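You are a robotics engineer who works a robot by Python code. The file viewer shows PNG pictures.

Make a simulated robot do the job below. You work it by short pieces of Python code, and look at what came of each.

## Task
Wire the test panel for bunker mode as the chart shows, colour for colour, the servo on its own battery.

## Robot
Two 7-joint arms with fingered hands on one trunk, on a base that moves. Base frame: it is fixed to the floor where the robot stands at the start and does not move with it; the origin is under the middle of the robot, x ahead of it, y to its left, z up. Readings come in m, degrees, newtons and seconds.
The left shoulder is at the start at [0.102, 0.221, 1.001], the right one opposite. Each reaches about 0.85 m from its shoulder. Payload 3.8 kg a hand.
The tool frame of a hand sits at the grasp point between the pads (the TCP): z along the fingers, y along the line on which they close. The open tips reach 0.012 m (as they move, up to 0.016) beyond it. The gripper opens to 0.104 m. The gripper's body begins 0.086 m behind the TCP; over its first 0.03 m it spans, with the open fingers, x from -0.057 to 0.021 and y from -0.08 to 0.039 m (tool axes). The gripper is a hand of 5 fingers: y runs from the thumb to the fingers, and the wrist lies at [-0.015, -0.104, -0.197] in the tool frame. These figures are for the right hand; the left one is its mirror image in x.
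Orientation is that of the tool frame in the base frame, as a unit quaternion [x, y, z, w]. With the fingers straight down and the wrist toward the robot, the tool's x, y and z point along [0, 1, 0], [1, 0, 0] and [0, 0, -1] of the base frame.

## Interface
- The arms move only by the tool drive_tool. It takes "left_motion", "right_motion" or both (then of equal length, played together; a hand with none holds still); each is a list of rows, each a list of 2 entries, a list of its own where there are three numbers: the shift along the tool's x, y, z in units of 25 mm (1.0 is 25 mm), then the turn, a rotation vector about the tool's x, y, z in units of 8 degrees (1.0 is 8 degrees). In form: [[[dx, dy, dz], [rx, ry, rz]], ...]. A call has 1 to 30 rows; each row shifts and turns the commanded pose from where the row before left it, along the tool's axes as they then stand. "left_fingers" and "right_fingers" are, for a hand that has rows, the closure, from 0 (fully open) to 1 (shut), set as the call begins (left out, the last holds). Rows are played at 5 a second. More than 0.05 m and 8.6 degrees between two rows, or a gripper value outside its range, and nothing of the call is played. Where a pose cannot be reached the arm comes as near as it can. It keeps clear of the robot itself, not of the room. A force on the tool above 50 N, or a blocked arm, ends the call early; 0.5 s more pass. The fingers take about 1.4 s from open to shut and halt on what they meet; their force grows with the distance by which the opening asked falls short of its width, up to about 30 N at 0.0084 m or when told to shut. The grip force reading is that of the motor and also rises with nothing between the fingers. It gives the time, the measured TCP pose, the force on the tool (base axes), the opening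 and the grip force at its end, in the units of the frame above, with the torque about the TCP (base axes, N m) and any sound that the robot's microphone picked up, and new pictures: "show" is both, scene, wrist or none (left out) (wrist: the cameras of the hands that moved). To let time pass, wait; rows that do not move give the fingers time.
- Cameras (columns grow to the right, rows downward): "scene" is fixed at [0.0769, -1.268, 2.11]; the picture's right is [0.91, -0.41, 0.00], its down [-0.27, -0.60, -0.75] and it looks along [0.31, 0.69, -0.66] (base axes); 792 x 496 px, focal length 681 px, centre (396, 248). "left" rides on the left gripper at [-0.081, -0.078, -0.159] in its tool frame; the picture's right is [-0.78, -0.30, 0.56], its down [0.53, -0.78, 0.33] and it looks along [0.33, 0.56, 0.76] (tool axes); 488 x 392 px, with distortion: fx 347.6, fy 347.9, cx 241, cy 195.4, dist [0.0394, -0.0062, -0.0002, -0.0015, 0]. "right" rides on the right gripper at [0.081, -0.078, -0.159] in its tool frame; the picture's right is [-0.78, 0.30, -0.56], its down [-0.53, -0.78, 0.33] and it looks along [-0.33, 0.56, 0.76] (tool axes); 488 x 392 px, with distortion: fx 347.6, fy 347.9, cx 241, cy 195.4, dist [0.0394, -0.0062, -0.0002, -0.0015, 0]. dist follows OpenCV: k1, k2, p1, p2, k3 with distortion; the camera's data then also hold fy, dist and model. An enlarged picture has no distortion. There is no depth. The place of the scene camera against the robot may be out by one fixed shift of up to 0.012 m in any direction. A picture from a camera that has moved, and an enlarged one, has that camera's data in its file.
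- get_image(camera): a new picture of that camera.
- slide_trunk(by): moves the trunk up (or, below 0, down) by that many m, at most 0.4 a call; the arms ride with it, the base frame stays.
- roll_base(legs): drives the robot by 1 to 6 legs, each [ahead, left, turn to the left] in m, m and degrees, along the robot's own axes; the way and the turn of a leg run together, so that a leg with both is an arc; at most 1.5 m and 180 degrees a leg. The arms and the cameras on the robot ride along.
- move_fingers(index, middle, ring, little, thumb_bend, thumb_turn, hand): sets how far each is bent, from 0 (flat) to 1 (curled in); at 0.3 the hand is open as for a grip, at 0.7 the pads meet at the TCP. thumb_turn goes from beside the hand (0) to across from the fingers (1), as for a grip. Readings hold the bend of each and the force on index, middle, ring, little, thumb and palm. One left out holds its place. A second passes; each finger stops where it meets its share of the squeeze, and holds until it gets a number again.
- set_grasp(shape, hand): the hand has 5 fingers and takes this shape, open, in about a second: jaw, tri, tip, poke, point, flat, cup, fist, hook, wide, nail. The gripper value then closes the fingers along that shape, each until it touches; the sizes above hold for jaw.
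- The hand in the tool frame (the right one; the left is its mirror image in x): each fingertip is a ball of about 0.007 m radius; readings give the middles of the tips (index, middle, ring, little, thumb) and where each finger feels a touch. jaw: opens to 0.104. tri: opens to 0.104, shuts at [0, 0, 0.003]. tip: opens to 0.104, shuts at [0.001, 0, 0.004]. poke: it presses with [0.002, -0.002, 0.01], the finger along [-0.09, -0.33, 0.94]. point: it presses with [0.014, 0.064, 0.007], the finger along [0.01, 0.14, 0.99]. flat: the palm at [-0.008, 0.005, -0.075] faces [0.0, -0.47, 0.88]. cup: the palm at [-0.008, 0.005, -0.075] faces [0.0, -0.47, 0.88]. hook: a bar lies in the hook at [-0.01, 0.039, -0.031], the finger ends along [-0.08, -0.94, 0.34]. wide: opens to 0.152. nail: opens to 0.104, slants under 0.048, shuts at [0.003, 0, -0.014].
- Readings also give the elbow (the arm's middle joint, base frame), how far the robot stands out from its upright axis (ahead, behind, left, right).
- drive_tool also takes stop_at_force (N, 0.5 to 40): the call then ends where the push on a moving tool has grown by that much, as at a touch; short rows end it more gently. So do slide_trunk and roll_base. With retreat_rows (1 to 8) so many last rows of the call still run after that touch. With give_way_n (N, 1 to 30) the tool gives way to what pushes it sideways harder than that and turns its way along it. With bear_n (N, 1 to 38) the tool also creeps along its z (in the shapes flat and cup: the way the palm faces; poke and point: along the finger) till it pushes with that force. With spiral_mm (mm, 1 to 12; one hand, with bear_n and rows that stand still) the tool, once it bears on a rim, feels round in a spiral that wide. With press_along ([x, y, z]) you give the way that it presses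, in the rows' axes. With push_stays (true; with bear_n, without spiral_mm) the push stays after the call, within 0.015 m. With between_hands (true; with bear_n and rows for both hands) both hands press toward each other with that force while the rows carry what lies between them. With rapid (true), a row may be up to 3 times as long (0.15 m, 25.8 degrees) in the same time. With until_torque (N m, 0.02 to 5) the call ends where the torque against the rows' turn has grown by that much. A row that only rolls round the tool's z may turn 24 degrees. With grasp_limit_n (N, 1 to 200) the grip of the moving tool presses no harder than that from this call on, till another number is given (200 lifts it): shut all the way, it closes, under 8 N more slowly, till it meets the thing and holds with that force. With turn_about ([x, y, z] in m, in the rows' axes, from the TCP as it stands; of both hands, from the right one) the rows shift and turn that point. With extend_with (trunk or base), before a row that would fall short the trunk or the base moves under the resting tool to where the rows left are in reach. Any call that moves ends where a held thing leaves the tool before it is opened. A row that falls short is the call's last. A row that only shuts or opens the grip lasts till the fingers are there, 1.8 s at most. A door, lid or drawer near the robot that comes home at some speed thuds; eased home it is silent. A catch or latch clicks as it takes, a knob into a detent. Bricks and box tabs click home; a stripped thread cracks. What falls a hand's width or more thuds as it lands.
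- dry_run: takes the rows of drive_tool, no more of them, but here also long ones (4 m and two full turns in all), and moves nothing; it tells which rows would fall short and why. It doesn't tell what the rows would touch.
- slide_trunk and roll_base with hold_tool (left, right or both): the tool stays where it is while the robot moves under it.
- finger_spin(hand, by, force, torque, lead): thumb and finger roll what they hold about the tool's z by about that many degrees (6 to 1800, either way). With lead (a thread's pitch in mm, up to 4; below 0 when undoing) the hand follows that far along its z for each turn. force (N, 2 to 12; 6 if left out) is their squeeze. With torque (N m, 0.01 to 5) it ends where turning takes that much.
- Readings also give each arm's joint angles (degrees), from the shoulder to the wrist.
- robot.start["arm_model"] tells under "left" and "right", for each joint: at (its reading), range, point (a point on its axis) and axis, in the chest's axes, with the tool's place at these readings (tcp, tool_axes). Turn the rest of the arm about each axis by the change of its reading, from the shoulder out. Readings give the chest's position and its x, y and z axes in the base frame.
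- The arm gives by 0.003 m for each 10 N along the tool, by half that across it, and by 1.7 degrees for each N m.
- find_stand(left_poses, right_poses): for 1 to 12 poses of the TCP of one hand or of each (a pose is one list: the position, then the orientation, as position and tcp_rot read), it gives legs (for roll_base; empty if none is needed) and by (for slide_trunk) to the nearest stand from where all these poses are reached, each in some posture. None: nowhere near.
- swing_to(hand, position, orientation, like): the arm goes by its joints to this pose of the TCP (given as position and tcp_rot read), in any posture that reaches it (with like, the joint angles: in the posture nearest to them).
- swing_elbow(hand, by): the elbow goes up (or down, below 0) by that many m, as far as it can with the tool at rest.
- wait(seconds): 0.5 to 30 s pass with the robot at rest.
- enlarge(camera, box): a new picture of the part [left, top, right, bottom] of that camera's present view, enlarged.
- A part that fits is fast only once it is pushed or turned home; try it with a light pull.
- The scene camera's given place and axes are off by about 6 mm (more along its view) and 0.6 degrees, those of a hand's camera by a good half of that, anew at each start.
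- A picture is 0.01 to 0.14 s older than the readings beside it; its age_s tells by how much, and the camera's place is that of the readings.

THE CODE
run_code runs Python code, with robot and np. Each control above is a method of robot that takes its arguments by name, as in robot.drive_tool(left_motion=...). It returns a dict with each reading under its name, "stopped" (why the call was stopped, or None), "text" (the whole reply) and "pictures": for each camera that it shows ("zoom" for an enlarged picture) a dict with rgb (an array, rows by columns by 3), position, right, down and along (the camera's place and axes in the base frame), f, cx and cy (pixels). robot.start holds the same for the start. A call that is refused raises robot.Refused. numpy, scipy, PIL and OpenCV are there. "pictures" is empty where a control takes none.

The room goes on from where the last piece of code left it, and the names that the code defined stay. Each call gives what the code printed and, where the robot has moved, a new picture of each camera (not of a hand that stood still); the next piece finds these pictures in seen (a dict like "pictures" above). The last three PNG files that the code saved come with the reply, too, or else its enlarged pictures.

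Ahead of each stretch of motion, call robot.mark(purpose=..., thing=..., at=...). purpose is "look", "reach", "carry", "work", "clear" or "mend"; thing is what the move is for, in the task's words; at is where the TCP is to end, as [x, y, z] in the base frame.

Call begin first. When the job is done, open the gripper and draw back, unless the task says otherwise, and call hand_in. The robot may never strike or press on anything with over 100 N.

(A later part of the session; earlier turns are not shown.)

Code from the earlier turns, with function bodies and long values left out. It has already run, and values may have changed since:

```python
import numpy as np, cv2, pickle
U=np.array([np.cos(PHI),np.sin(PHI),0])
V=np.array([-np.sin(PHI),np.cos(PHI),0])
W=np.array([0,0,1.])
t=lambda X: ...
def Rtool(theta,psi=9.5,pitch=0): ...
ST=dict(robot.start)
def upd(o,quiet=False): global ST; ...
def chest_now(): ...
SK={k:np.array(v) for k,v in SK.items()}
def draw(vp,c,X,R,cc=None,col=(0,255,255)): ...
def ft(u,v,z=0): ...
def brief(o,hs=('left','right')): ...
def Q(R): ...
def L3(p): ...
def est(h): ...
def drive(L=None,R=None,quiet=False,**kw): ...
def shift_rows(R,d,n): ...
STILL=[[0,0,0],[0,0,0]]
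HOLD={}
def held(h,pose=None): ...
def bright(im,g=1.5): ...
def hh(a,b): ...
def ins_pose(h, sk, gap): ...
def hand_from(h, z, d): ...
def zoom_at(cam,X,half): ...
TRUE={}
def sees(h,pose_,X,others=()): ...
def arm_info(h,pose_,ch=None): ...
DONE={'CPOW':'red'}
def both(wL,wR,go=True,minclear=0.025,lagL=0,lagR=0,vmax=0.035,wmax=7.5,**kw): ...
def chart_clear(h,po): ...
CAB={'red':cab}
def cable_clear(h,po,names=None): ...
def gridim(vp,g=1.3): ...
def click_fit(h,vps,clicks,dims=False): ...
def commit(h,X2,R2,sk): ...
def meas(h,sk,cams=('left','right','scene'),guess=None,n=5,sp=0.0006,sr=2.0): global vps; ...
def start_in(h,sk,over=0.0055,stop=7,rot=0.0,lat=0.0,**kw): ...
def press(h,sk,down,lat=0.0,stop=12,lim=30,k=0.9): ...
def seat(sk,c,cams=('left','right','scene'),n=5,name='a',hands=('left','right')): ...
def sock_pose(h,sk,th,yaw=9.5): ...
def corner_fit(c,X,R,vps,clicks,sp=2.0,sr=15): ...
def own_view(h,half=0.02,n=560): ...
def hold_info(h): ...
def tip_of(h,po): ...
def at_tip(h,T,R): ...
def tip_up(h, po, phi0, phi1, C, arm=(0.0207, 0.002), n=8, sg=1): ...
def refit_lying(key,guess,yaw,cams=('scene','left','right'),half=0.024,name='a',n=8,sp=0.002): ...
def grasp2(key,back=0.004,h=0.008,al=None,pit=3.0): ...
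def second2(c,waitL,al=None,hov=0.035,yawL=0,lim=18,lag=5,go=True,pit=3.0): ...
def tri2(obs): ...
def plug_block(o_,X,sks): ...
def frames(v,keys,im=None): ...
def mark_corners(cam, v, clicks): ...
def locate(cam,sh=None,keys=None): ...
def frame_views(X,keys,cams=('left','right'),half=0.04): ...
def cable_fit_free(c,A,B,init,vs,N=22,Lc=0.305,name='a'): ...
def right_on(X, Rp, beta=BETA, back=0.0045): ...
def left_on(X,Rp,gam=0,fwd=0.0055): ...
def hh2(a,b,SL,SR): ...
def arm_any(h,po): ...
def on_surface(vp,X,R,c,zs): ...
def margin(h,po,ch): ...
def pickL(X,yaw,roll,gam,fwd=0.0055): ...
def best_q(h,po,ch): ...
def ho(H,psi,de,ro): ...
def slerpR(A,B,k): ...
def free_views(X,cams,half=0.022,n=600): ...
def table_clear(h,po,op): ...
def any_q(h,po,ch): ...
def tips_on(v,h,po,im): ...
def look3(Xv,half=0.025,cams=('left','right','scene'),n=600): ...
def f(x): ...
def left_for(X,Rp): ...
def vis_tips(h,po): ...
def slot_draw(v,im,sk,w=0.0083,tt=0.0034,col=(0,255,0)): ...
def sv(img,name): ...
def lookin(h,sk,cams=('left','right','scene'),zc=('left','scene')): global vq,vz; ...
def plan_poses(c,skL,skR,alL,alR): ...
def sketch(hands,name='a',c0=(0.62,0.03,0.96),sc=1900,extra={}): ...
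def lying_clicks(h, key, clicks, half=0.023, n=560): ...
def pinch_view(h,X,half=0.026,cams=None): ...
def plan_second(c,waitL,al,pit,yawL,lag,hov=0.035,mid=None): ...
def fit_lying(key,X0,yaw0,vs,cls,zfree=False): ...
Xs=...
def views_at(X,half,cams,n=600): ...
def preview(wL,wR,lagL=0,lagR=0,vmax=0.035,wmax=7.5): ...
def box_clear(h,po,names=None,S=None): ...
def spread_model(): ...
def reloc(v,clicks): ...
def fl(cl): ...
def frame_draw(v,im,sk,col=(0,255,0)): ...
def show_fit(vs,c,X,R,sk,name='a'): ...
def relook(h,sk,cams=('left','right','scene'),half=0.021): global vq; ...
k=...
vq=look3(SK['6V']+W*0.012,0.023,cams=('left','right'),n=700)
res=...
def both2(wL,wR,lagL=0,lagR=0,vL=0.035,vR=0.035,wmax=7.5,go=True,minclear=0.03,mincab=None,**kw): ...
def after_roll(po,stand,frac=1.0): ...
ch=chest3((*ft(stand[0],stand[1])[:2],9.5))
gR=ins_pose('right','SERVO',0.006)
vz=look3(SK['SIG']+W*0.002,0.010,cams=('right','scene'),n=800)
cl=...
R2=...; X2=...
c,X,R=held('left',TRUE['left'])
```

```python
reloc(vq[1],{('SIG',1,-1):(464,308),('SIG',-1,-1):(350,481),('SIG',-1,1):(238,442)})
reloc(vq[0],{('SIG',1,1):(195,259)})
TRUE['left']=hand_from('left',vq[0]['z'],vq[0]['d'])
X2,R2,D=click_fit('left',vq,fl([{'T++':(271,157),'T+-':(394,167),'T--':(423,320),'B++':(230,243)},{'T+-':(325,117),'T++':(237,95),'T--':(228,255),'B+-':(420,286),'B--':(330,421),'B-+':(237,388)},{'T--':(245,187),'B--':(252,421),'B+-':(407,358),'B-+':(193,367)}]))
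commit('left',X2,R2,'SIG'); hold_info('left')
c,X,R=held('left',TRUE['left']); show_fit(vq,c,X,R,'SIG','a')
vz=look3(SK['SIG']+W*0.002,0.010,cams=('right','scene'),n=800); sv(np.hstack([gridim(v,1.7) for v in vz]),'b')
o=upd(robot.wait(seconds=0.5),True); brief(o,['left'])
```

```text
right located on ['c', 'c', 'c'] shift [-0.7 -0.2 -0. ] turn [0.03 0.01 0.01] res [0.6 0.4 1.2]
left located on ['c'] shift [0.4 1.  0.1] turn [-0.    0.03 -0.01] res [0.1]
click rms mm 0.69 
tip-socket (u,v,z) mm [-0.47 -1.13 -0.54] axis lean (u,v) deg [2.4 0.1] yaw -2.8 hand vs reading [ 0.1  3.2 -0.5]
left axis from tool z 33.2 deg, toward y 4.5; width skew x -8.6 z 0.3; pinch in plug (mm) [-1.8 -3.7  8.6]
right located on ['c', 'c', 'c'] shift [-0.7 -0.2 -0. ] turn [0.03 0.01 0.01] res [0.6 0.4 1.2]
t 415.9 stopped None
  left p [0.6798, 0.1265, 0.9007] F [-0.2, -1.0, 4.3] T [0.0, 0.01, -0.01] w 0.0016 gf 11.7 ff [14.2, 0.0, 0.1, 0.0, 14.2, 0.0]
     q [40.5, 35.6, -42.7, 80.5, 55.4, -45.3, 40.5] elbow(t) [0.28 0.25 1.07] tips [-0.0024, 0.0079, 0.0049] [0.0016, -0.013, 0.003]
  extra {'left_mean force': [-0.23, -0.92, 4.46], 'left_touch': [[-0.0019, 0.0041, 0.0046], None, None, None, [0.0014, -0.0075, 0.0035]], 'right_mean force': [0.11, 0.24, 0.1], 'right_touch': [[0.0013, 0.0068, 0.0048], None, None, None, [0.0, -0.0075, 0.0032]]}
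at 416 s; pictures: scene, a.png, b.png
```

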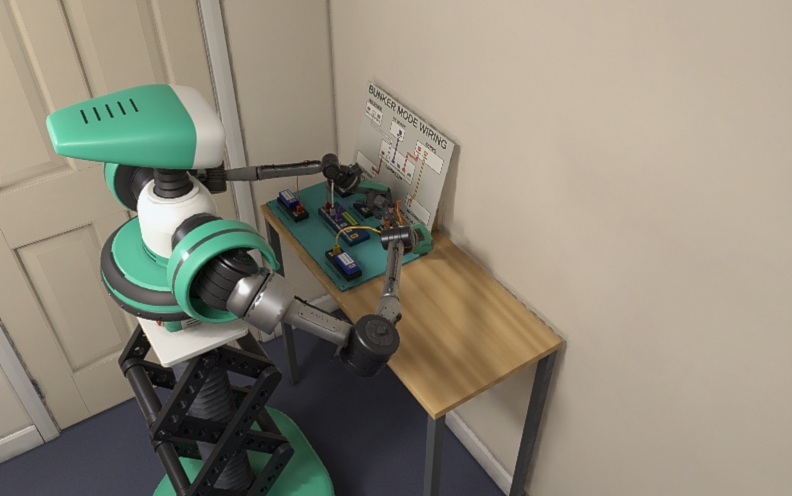

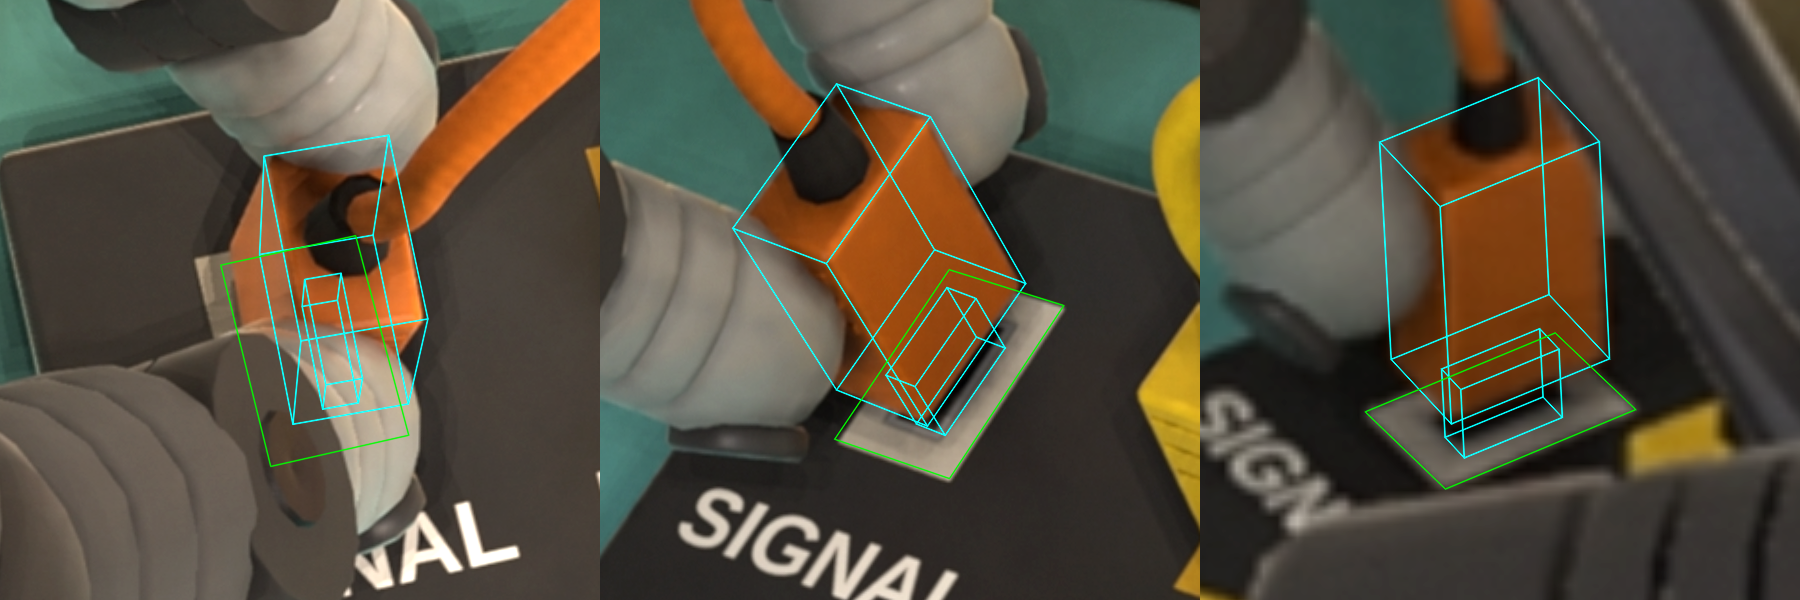

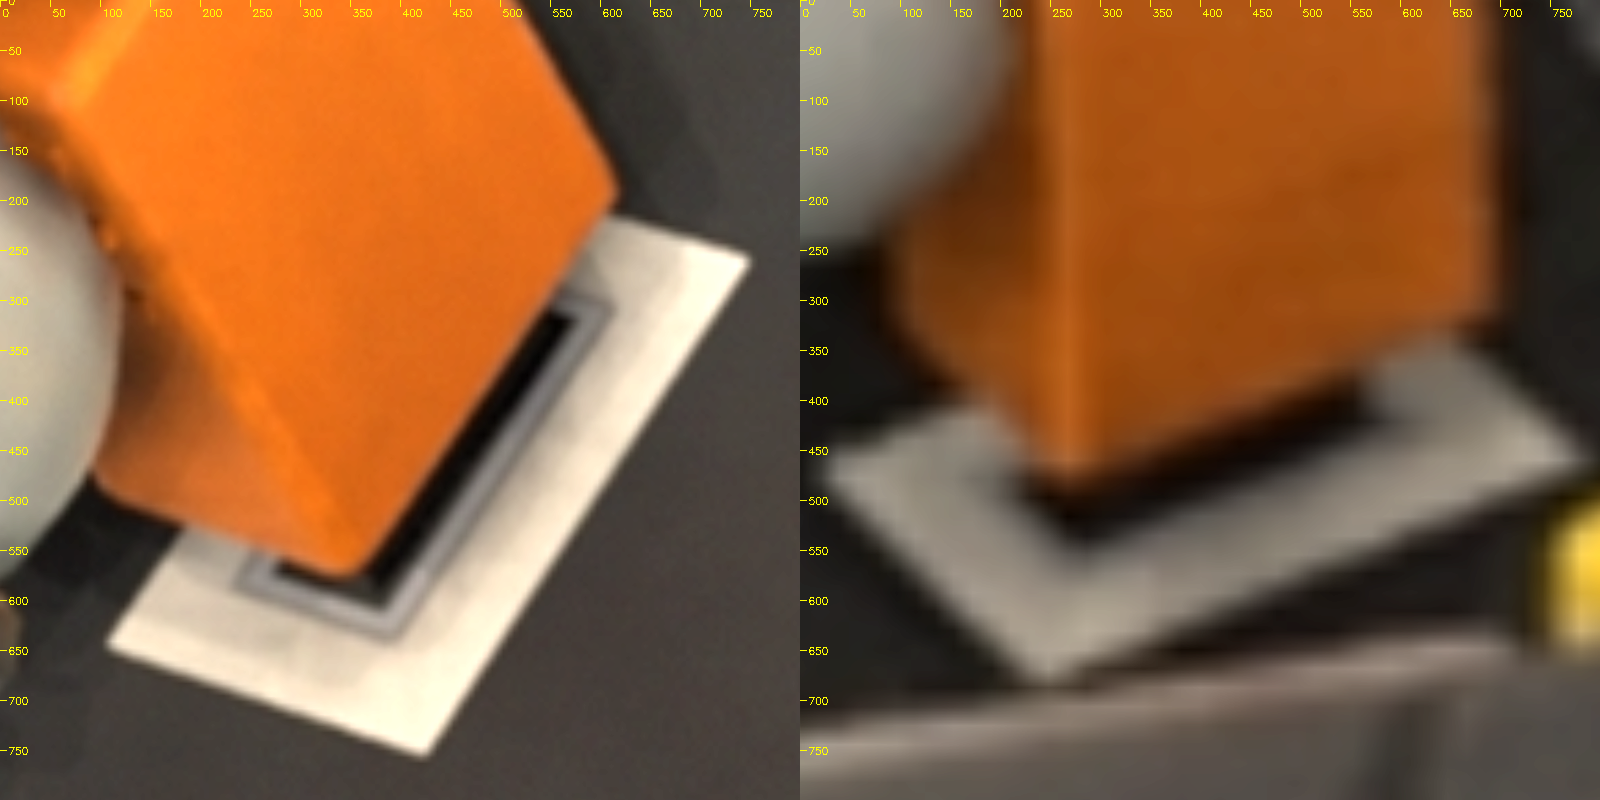

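```python
relook('left','SIG')
vz=look3(SK['SIG']+W*0.002,0.010,cams=('right','scene'),n=800); sv(np.hstack([gridim(v,1.7) for v in vz]),'b')
```

```text
left NOT located
right NOT located
tip-socket (u,v,z) mm [-0.79 -4.81 -0.47] axis lean (u,v) deg [ 2.7 -0.2] yaw -2.8 hand vs reading [-0.3 -0.2 -0.9]
right NOT located
at 416 s; pictures: a.png, b.png
```

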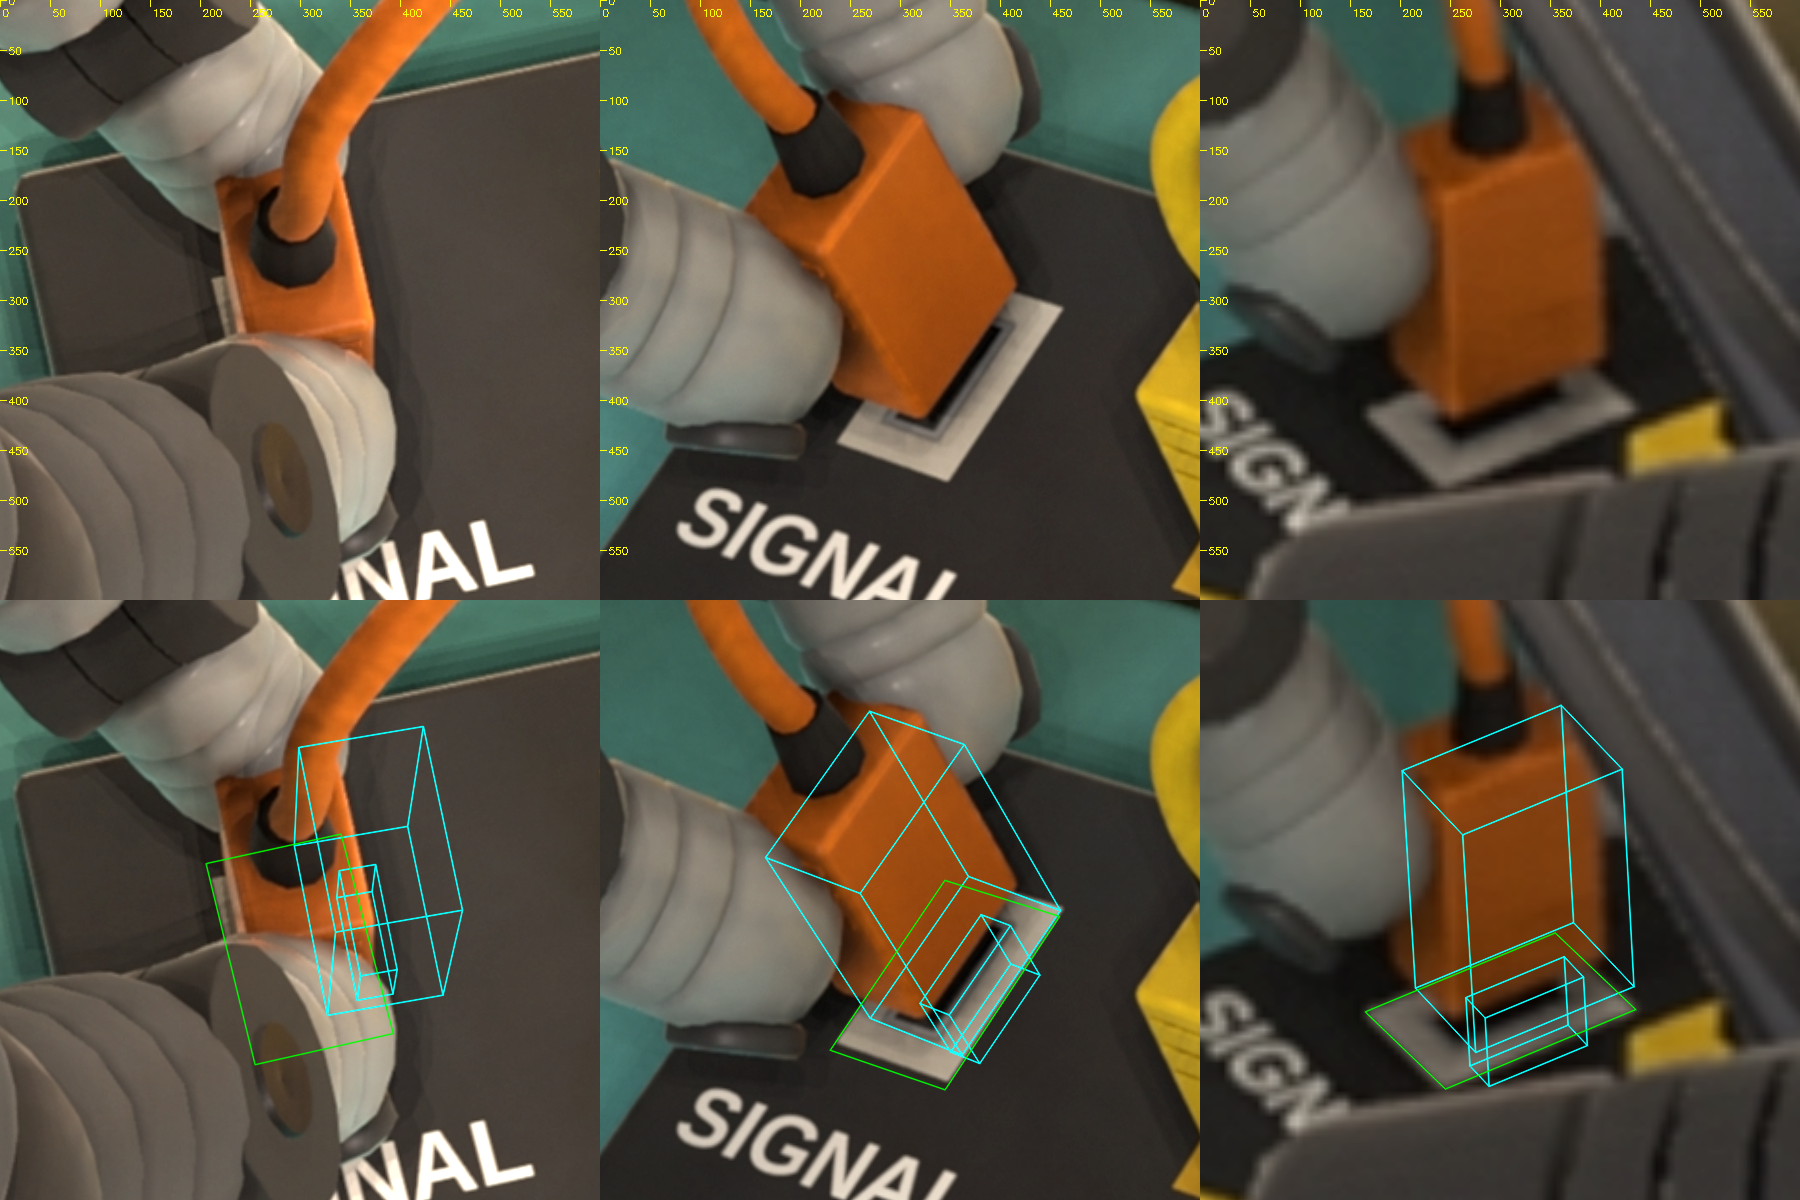

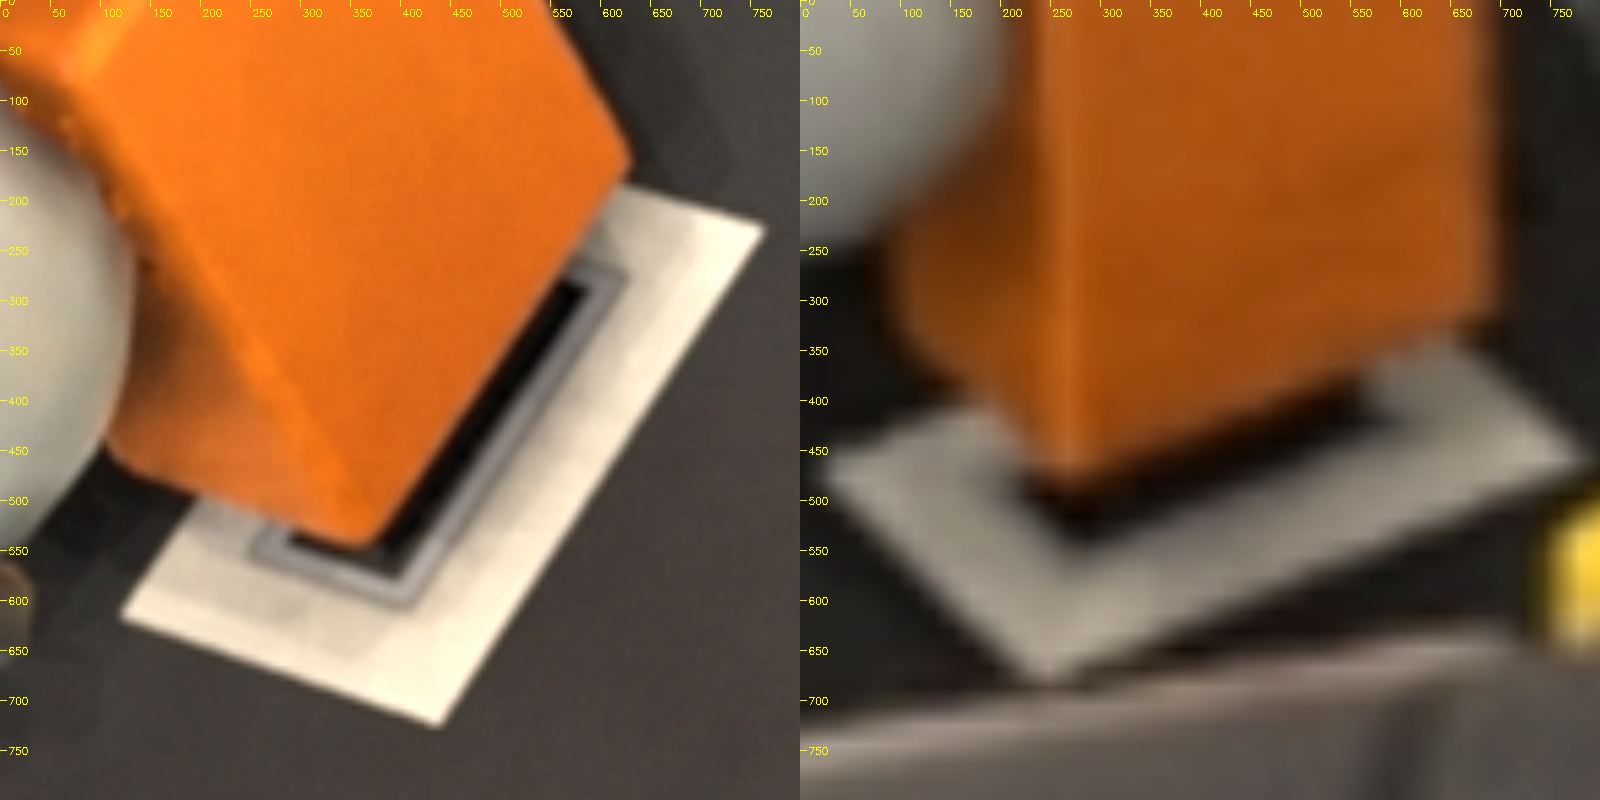

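```python
reloc(vq[1],{('SIG',1,-1):(463,308),('SIG',-1,-1):(349,481),('SIG',-1,1):(237,442)})
reloc(vq[0],{('SIG',1,1):(212,279)})
TRUE['left']=hand_from('left',vq[0]['z'],vq[0]['d'])
X2,R2,D=click_fit('left',vq,fl([{'T++':(215,181),'T--':(374,322)},{'T+-':(320,110),'T++':(230,90),'T--':(221,252),'B+-':(419,285),'B--':(328,420),'B-+':(233,388)},{'T--':(245,187),'B--':(251,421),'B+-':(407,358),'B-+':(192,366)}]))
commit('left',X2,R2,'SIG'); hold_info('left')
c,X,R=held('left',TRUE['left']); show_fit(vq,c,X,R,'SIG','a')
p,Rt=TRUE['left']
for i in (0,4):
    print('touch in plug (axial,u,v)',(t(p+Rt@np.array(ST['left_touch'][i])-X)*1e3).round(1),'tip',(t(p+Rt@np.array(ST['left_fingertips'][i])-X)*1e3).round(1))
```

```text
right located on ['c', 'c', 'c'] shift [-0.6 -0.1  0. ] turn [0.02 0.01 0.  ] res [0.6 0.4 1.1]
left located on ['c'] shift [1.  0.2 0.4] turn [-0.03  0.01 -0.  ] res [0.1]
click rms mm 0.21 
tip-socket (u,v,z) mm [-0.07 -0.24 -1.99] axis lean (u,v) deg [ 0.2 -2.8] yaw -0.8 hand vs reading [ 0.8 -0.  -0.5]
left axis from tool z 30.8 deg, toward y 1.8; width skew x -5.6 z 1.2; pinch in plug (mm) [-4.1 -3.7  3.1]
touch in plug (axial,u,v) [9.  1.5 4. ] tip [12.8  1.3  3.9]
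touch in plug (axial,u,v) [-2.9  4.   3.4] tip [-8.4  4.   3.9]
at 416 s; pictures: a.png
```

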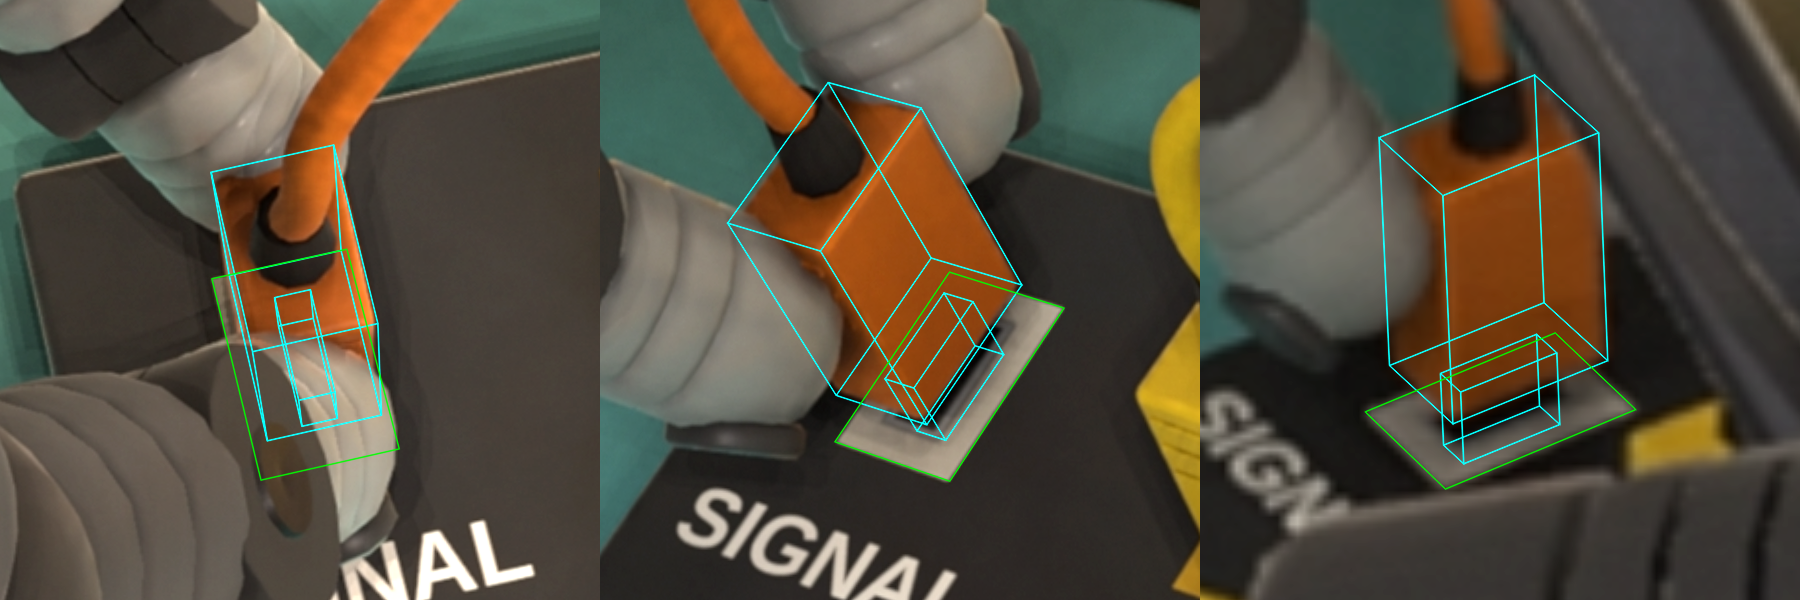

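```python
o=press('left','SIG',0.015,lat=-0.08,stop=13,lim=22,k=0.8)
```

```text
t 419.4 stopped stopped in row 14 (left hand): the force on the tool changed by as much as was asked; the commanded pose now lies on the row's line, as far along as the tool got
  left p [0.6814, 0.1252, 0.895] F [-1.9, -1.0, 5.1] T [-0.06, 0.05, 0.02] w 0.0003 gf 21.7 ff [24.0, 0.0, 0.0, 0.1, 24.5, 0.1]
     q [40.3, 35.0, -42.7, 79.7, 55.3, -44.9, 40.1] elbow(t) [0.28 0.25 1.07] tips [-0.0027, 0.0068, 0.0054] [0.0035, -0.0128, 0.0032]
  extra {'left_touch': [[-0.0009, 0.0049, 0.0034], None, None, None, [0.0028, -0.0097, 0.0036]], 'right_touch': [[0.0006, 0.0061, 0.0052], None, None, None, [-0.0003, -0.0071, 0.0031]], "left joints allow a turn about the tool's z of": [70.0, -100.0], 'heard': 'snap', 'stopped in row 14 (left hand)': "the force on the tool changed by as much as was asked; the commanded pose now lies on the row's line, as far along as the tool got"}
at 420 s; pictures: scene, left
```

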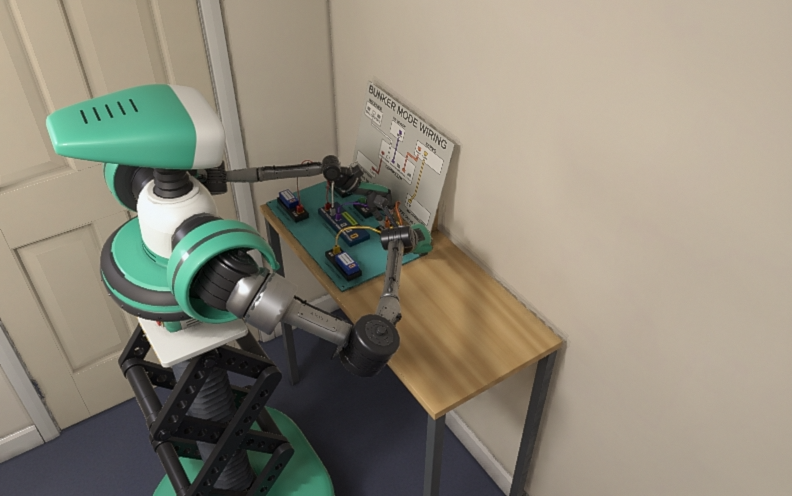

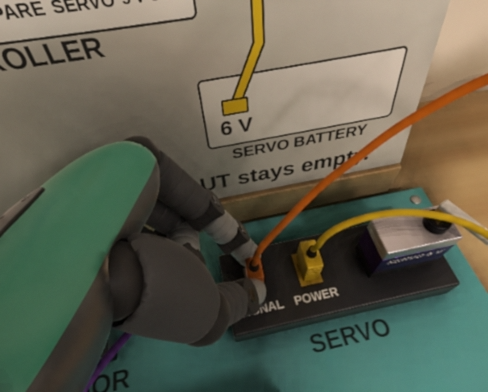

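```python
vq=look3(SK['SIG']+W*0.010,0.021); sv(np.hstack([gridim(v) for v in vq]),'a')
z=zoom_at('scene',SK['SIG']+W*0.04+V*0.05,0.10); sv(bright(z['rgb'],1.3),'b')
z=robot.enlarge(camera='right',box=[0,40,200,200])['pictures']['zoom']; sv(bright(z['rgb'],1.3),'c')
```

```text
left NOT located
right NOT located
at 420 s; pictures: a.png, b.png, c.png
```

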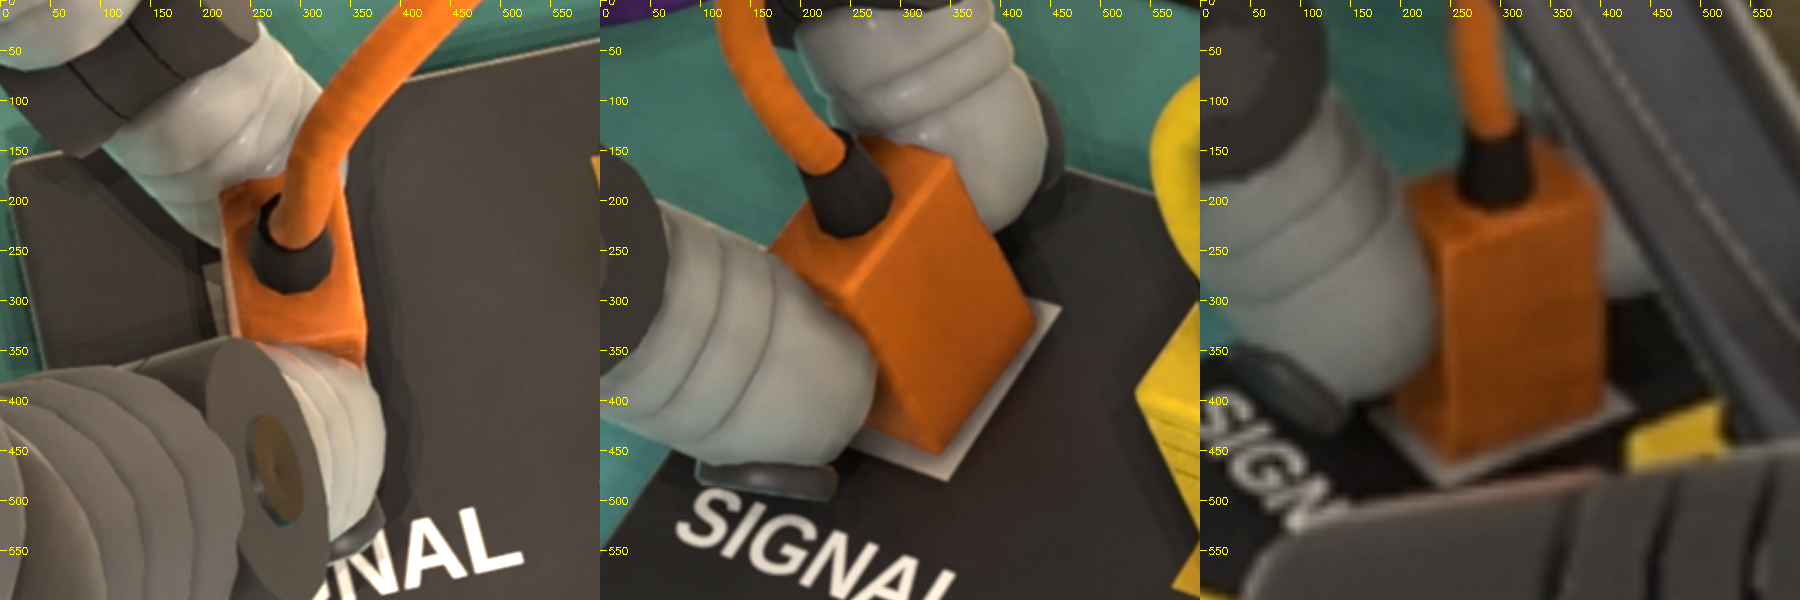

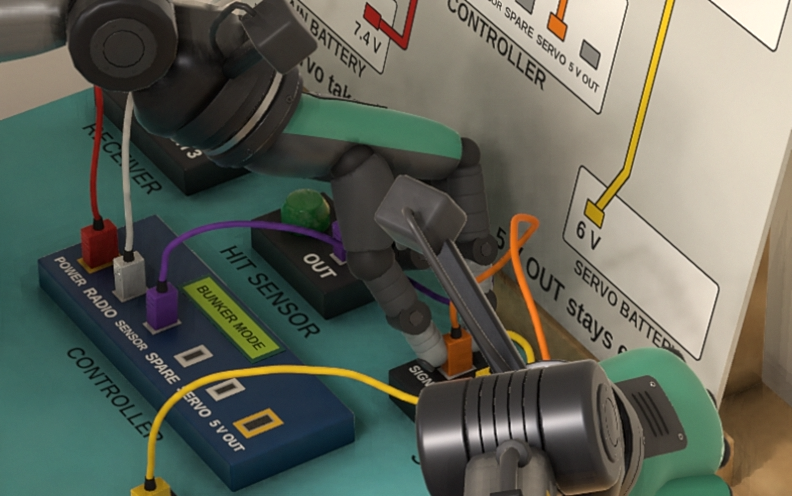

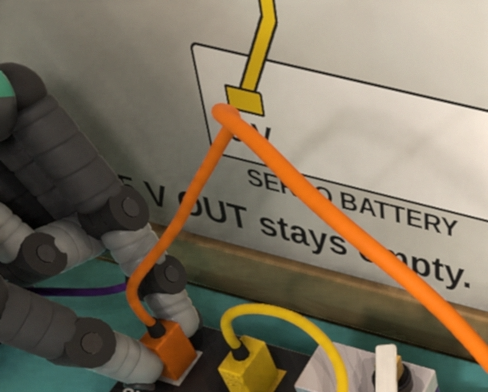

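```python
DONE.add('SIG')
gR=ins_pose('right','SERVO',0.002); ch=chest_now(); res=[]
Xs=SK['SERVO']+W*0.004
for u in (0.50,0.54,0.58,0.62,0.66):
  for v in (0.10,0.13,0.16,0.19):
    for z in (1.0,1.02,1.04,1.06):
      for th in (25,35,45,55):
        for ps in (-40,-25,-10,9.5):
            po=(ft(u,v,z),Rtool(th,ps)); m,o_=sees('left',po,Xs,[('right',gR)])
            if m<0.012: continue
            cc=cable_clear('left',po)
            if cc<0.025: continue
            h_=hh(po,gR)
            if h_<0.06 or chart_clear('left',po)<0.03: continue
            d=t(o_-Xs); res.append((np.degrees(np.arctan2(d[2],np.hypot(d[0],d[1]))),np.linalg.norm(d),u,v,z,th,ps,m,cc,h_,np.degrees(np.arctan2(d[1],d[0]))))
res.sort(); print(len(res))
k=0
for r in res:
    po=(ft(*r[2:5]),Rtool(r[5],r[6])); mg,ev=arm_info('left',po,ch)
    if mg>12 and ev<0.45:
        print(np.round(r,3),round(mg),round(ev,2)); k+=1
        if k>25: break
```

```text
Traceback (most recent call last):
  File "code317", line 1, in <module>
    DONE.add('SIG')
    ^^^^^^^^
AttributeError: 'dict' object has no attribute 'add'
at 420 s; pictures: none, as the robot has not moved
```

```python
print(DONE); DONE['SIG']='orange'
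gR=ins_pose('right','SERVO',0.002); ch=chest_now(); res=[]
Xs=SK['SERVO']+W*0.004
for u in (0.50,0.54,0.58,0.62,0.66):
  for v in (0.10,0.13,0.16,0.19):
    for z in (1.0,1.02,1.04,1.06):
      for th in (25,35,45,55):
        for ps in (-40,-25,-10,9.5):
            po=(ft(u,v,z),Rtool(th,ps)); m,o_=sees('left',po,Xs,[('right',gR)])
            if m<0.012: continue
            cc=cable_clear('left',po)
            if cc<0.025: continue
            h_=hh(po,gR)
            if h_<0.06 or chart_clear('left',po)<0.03: continue
            d=t(o_-Xs); res.append((np.degrees(np.arctan2(d[2],np.hypot(d[0],d[1]))),np.linalg.norm(d),u,v,z,th,ps,m,cc,h_,np.degrees(np.arctan2(d[1],d[0]))))
res.sort(); print(len(res))
k=0
np.set_printoptions(suppress=True,linewidth=200)
for r in res:
    po=(ft(*r[2:5]),Rtool(r[5],r[6])); mg,ev=arm_info('left',po,ch)
    if mg>12 and ev<0.45:
        print(np.round(r,3),round(mg),round(ev,2)); k+=1
        if k>25: break
```

```text
{'CPOW': 'red', '74': 'red', 'CH2': 'white', 'RADIO': 'white', 'OUT': 'purple', 'SENSOR': 'purple', 'SPOW': 'yellow', '6V': 'yellow'}
278
[ 54.174   0.415   0.66    0.19    1.06   55.    -10.      0.023   0.044   0.18   83.516] 37 0.32
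[ 54.312   0.414   0.62    0.19    1.06   55.    -10.      0.019   0.036   0.165  92.979] 38 0.35
[ 54.959   0.411   0.58    0.19    1.06   55.      9.5     0.021   0.029   0.144 111.11 ] 23 0.39
[ 55.616   0.431   0.5     0.19    1.06   35.    -25.      0.013   0.034   0.127 124.312] 35 0.39
[ 55.742   0.422   0.54    0.19    1.06   45.    -10.      0.017   0.028   0.136 115.466] 32 0.39
[ 56.217   0.381   0.62    0.16    1.04   55.    -10.      0.017   0.025   0.136  93.4  ] 42 0.35
[ 56.267   0.405   0.62    0.19    1.06   55.      9.5     0.024   0.037   0.161 101.552] 35 0.38
[ 56.646   0.417   0.66    0.19    1.06   45.    -25.      0.022   0.044   0.177  79.976] 22 0.26
[ 57.05    0.416   0.62    0.19    1.06   45.    -25.      0.022   0.035   0.168  90.012] 31 0.32
[ 57.373   0.414   0.58    0.19    1.06   45.    -10.      0.02    0.026   0.149 106.156] 41 0.37
[ 57.649   0.398   0.66    0.16    1.06   55.    -10.      0.022   0.041   0.154  82.605] 40 0.32
[ 57.819   0.398   0.62    0.16    1.06   55.    -10.      0.018   0.043   0.14   93.4  ] 42 0.35
[ 57.879   0.42    0.54    0.19    1.06   35.    -25.      0.02    0.035   0.134 115.805] 40 0.38
[ 58.277   0.41    0.62    0.19    1.06   45.    -10.      0.023   0.035   0.166  95.89 ] 44 0.36
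[ 58.31    0.372   0.62    0.16    1.04   55.      9.5     0.024   0.03    0.138 103.313] 40 0.38
[ 58.324   0.41    0.66    0.19    1.06   45.    -10.      0.022   0.044   0.18   85.233] 42 0.33
[ 58.602   0.417   0.54    0.19    1.06   35.    -10.      0.022   0.035   0.137 121.127] 41 0.39
[ 58.675   0.385   0.66    0.16    1.04   45.    -25.      0.021   0.025   0.144  78.48 ] 30 0.27
[ 58.696   0.418   0.54    0.19    1.06   25.    -40.      0.022   0.035   0.127 118.11 ] 37 0.37
[ 59.19    0.383   0.62    0.16    1.04   45.    -25.      0.017   0.028   0.133  90.013] 35 0.32
[ 59.224   0.414   0.62    0.19    1.06   35.    -40.      0.022   0.036   0.166  89.666] 26 0.3
[ 59.561   0.39    0.66    0.13    1.06   55.    -25.      0.02    0.039   0.127  73.499] 26 0.25
[ 59.597   0.414   0.54    0.19    1.06   25.    -25.      0.021   0.037   0.134 123.198] 46 0.38
[ 59.857   0.389   0.62    0.16    1.06   55.      9.5     0.024   0.04    0.137 103.313] 41 0.38
[ 60.157   0.402   0.66    0.16    1.06   45.    -25.      0.021   0.045   0.151  78.48 ] 30 0.28
[ 60.368   0.409   0.66    0.19    1.06   35.    -25.      0.021   0.043   0.177  83.533] 35 0.3
at 420 s; pictures: none, as the robot has not moved
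```

```python
restL=(ft(0.62,0.16,1.055),Rtool(52,3))
print(sees('left',restL,Xs,[('right',gR)])[0],cable_clear('left',restL),arm_info('left',restL,ch))
p,Rt=est('left')
robot.mark(purpose='clear',thing='orange plug in the servo SIGNAL socket',at=L3(restL[0]))
o=drive(L=shift_rows(Rt,W*0.002,2)+[STILL],left_fingers=0.73,grasp_limit_n=12)
p,Rt=est('left')
o=drive(L=shift_rows(Rt,W*0.03+V*0.006,5)+shift_rows(Rt,W*0.075+V*0.004-U*0.004,8),stop_at_force=3)
```

```text
0.02328052874929204 0.04385928086730247 (np.float64(44.757887661153006), np.float64(0.3712467066540323))
t 420.5 stopped None
  left p [0.6795, 0.127, 0.894] F [0.0, 0.3, -0.2] T [0.03, 0.02, 0.0] w 0.0283 gf 0.1 ff [0.0, 0.1, 0.0, 0.0, 0.0, 0.1]
     q [40.1, 35.3, -42.6, 80.0, 55.2, -44.9, 40.2] elbow(t) [0.28 0.25 1.07] tips [-0.0001, 0.0223, 0.0034] [0.0004, -0.0227, 0.0035]
  extra {'right_touch': [[0.0015, 0.0066, 0.0051], None, None, None, [0.0001, -0.0068, 0.0028]], "left joints allow a turn about the tool's z of": [70.0, -100.0]}
t 425.4 stopped None
  left p [0.6727, 0.1353, 0.9991] F [-0.2, 0.0, 0.0] T [0.02, 0.0, 0.04] w 0.0283 gf 0.1 ff [0.1, 0.0, 0.0, 0.0, 0.1, 0.0]
     q [45.5, 40.3, -38.2, 90.7, 57.7, -57.6, 45.7] elbow(t) [0.28 0.27 1.1 ] tips [0.0001, 0.021, 0.0042] [0.0001, -0.022, 0.0032]
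  extra {'right_touch': [[0.0005, 0.0055, 0.0053], None, None, None, [-0.0001, -0.007, 0.0032]], "left joints allow a turn about the tool's z of": [90.0, -110.0]}
at 425 s; pictures: scene, left
```

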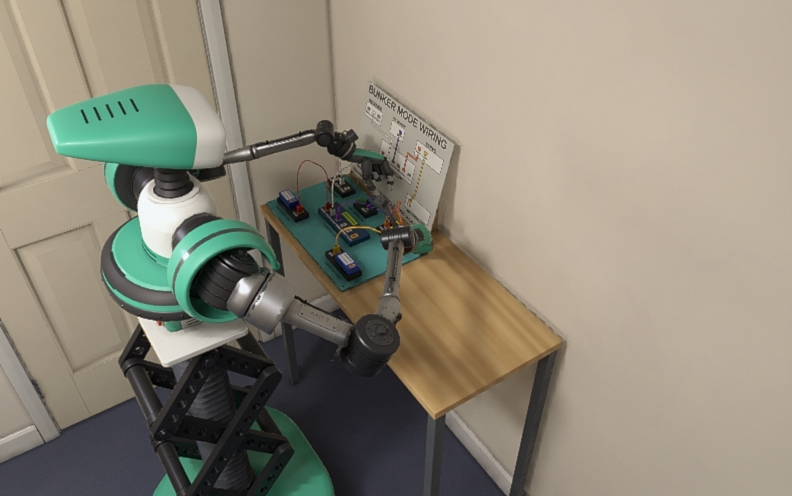

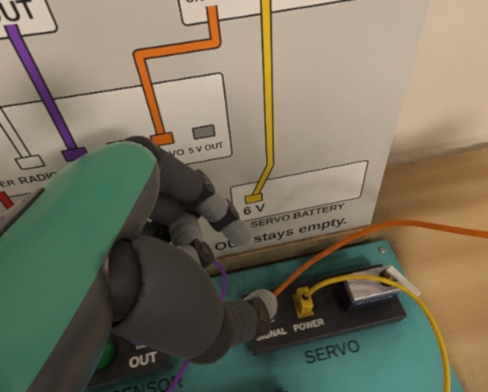

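```python
HOLD.pop('left',None)
seat('SIG','orange',cams=('right','scene'))
z=zoom_at('scene',SK['SIG']+W*0.06+V*0.03,0.13); sv(bright(z['rgb'],1.3),'b')
z=robot.enlarge(camera='right',box=[0,0,300,240])['pictures']['zoom']; sv(bright(z['rgb'],1.2),'c')
```

```text
right NOT located
scores [177, 176, 175, 175, 174]
SIG orange body bottom over socket (u,v,z) mm [-0.29  0.29 -1.74] lean [-4.8 -4.7] yaw -1.5
at 425 s; pictures: a.png, b.png, c.png
```

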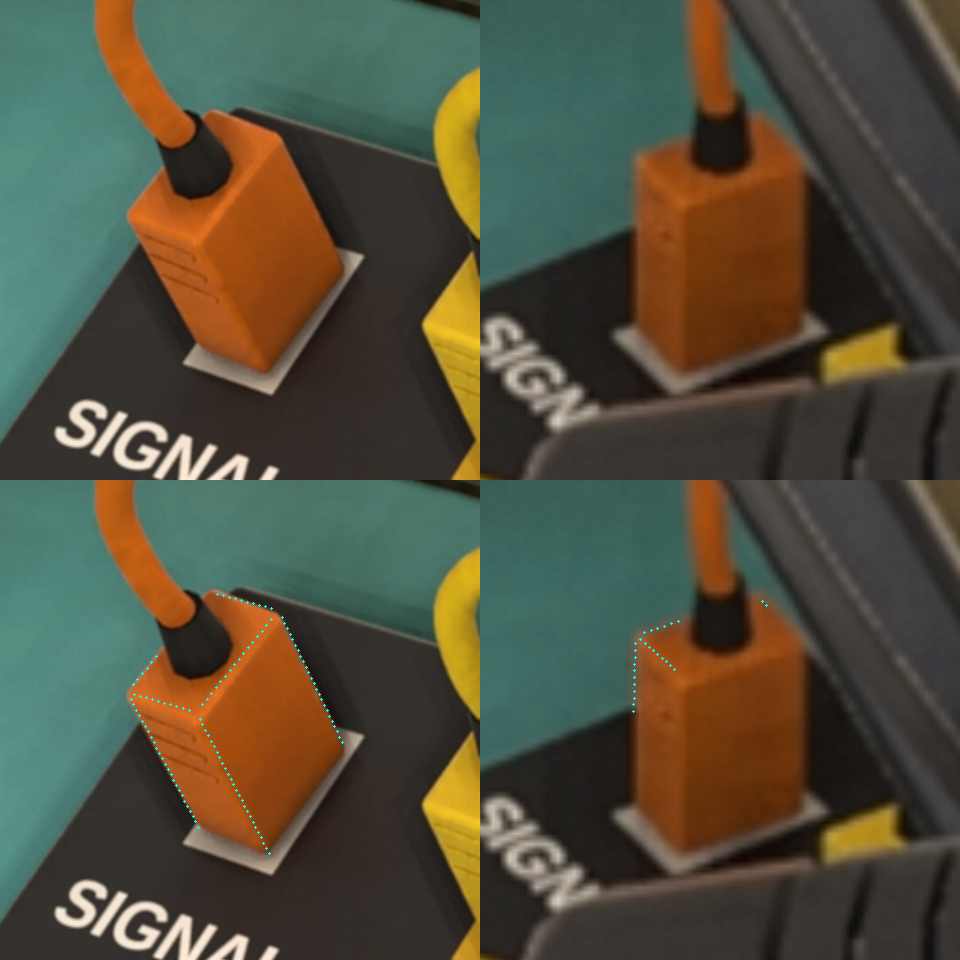

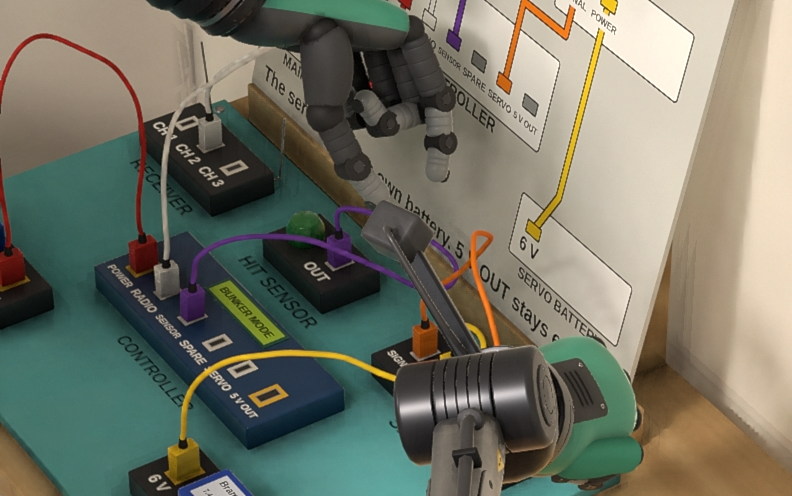

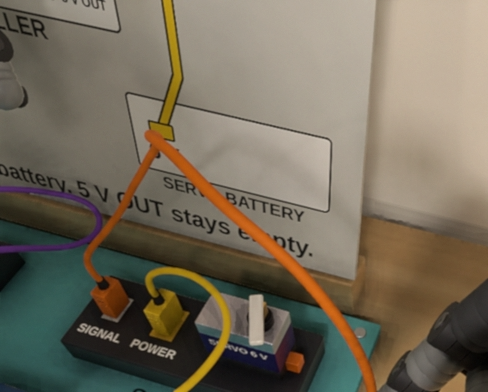

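```python
gR=ins_pose('right','SERVO',0.008); RRr=gR[1]; g=t(gR[0])
wL=[(ft(0.665,0.06,1.05),slerpR(est('left')[1],restL[1],0.3)),restL]
wR=[(ft(0.615,-0.135,1.0),RRr),(ft(0.595,-0.06,1.012),RRr),(ft(0.585,0.02,1.0),RRr),(ft(g[0],g[1]+0.002,0.965),RRr),gR]
A,B=preview(wL,wR,vmax=0.028)
for b in B:
    tp=tip_of('right',b); y=np.vstack([CAB['yellow'],(CAB['yellow'][1:]+CAB['yellow'][:-1])/2])
    print(t(b[0]).round(3),'tip to yellow %.3f'%np.linalg.norm(y-tp,axis=1).min(),'to SIG %.3f'%np.linalg.norm(b[0]-SK['SIG']-W*0.025),best_q('right',b,ch))
o=both(wL,wR,vmax=0.028,go=False)
```

```text
clear [0.172, 0.168, 0.161, 0.15, 0.136, 0.123, 0.113, 0.102, 0.092, 0.087, 0.093, 0.11, 0.127, 0.138, 0.14]
apart [0.199, 0.195, 0.189, 0.179, 0.165, 0.153, 0.143, 0.133, 0.123, 0.12, 0.126, 0.146, 0.168, 0.182, 0.187]
L cab [0.024, 0.029, 0.037, 0.047, 0.058, 0.064, 0.054, 0.044, 0.037, 0.034, 0.035, 0.039, 0.042, 0.044, 0.044]
R cab [0.066, 0.061, 0.058, 0.053, 0.047, 0.042, 0.037, 0.038, 0.046, 0.039, 0.023, 0.014, 0.014, 0.003, -0.0]
L box [0.1, 0.107, 0.119, 0.133, 0.146, 0.16, 0.165, 0.165, 0.165, 0.165, 0.166, 0.164, 0.163, 0.162, 0.162]
R box [0.068, 0.068, 0.073, 0.079, 0.085, 0.093, 0.097, 0.097, 0.098, 0.091, 0.071, 0.047, 0.025, 0.012, 0.008]
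[ 0.628 -0.163  0.964] tip to yellow 0.068 to SIG 0.190 (43, [85, 46, -102, 101, 51, -31, 89])
[ 0.625 -0.155  0.974] tip to yellow 0.061 to SIG 0.187 (41, [89, 45, -105, 103, 50, -32, 93])
[ 0.619 -0.142  0.991] tip to yellow 0.053 to SIG 0.186 (39, [88, 45, -102, 105, 50, -36, 93])
[ 0.612 -0.122  1.002] tip to yellow 0.043 to SIG 0.179 (38, [93, 42, -105, 106, 49, -37, 99])
[ 0.605 -0.097  1.006] tip to yellow 0.034 to SIG 0.168 (38, [96, 38, -108, 106, 47, -38, 105])
[ 0.598 -0.072  1.01 ] tip to yellow 0.029 to SIG 0.160 (38, [93, 35, -104, 106, 46, -42, 106])
[ 0.593 -0.047  1.01 ] tip to yellow 0.029 to SIG 0.152 (39, [95, 30, -106, 105, 45, -43, 110])
[ 0.59  -0.022  1.006] tip to yellow 0.039 to SIG 0.145 (42, [91, 26, -102, 102, 43, -46, 110])
[0.587 0.004 1.002] tip to yellow 0.056 to SIG 0.142 (44, [87, 22, -99, 100, 41, -49, 109])
[0.585 0.026 0.993] tip to yellow 0.071 to SIG 0.137 (42, [78, 19, -91, 96, 37, -54, 104])
[0.586 0.043 0.972] tip to yellow 0.085 to SIG 0.128 (38, [75, 15, -91, 92, 34, -53, 104])
[0.587 0.048 0.949] tip to yellow 0.094 to SIG 0.118 (37, [71, 14, -90, 89, 31, -51, 104])
[0.587 0.048 0.927] tip to yellow 0.098 to SIG 0.111 (36, [68, 13, -89, 87, 28, -50, 103])
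[0.587 0.047 0.914] tip to yellow 0.100 to SIG 0.109 (36, [65, 13, -88, 86, 26, -49, 102])
[0.587 0.047 0.91 ] tip to yellow 0.100 to SIG 0.108 (36, [68, 13, -92, 86, 27, -48, 105])
15 rows; hands clear 0.087; apart 0.120..0.199; chart 0.052 0.128; every row is in reach
NOT MOVED
at 425 s; pictures: scene
```

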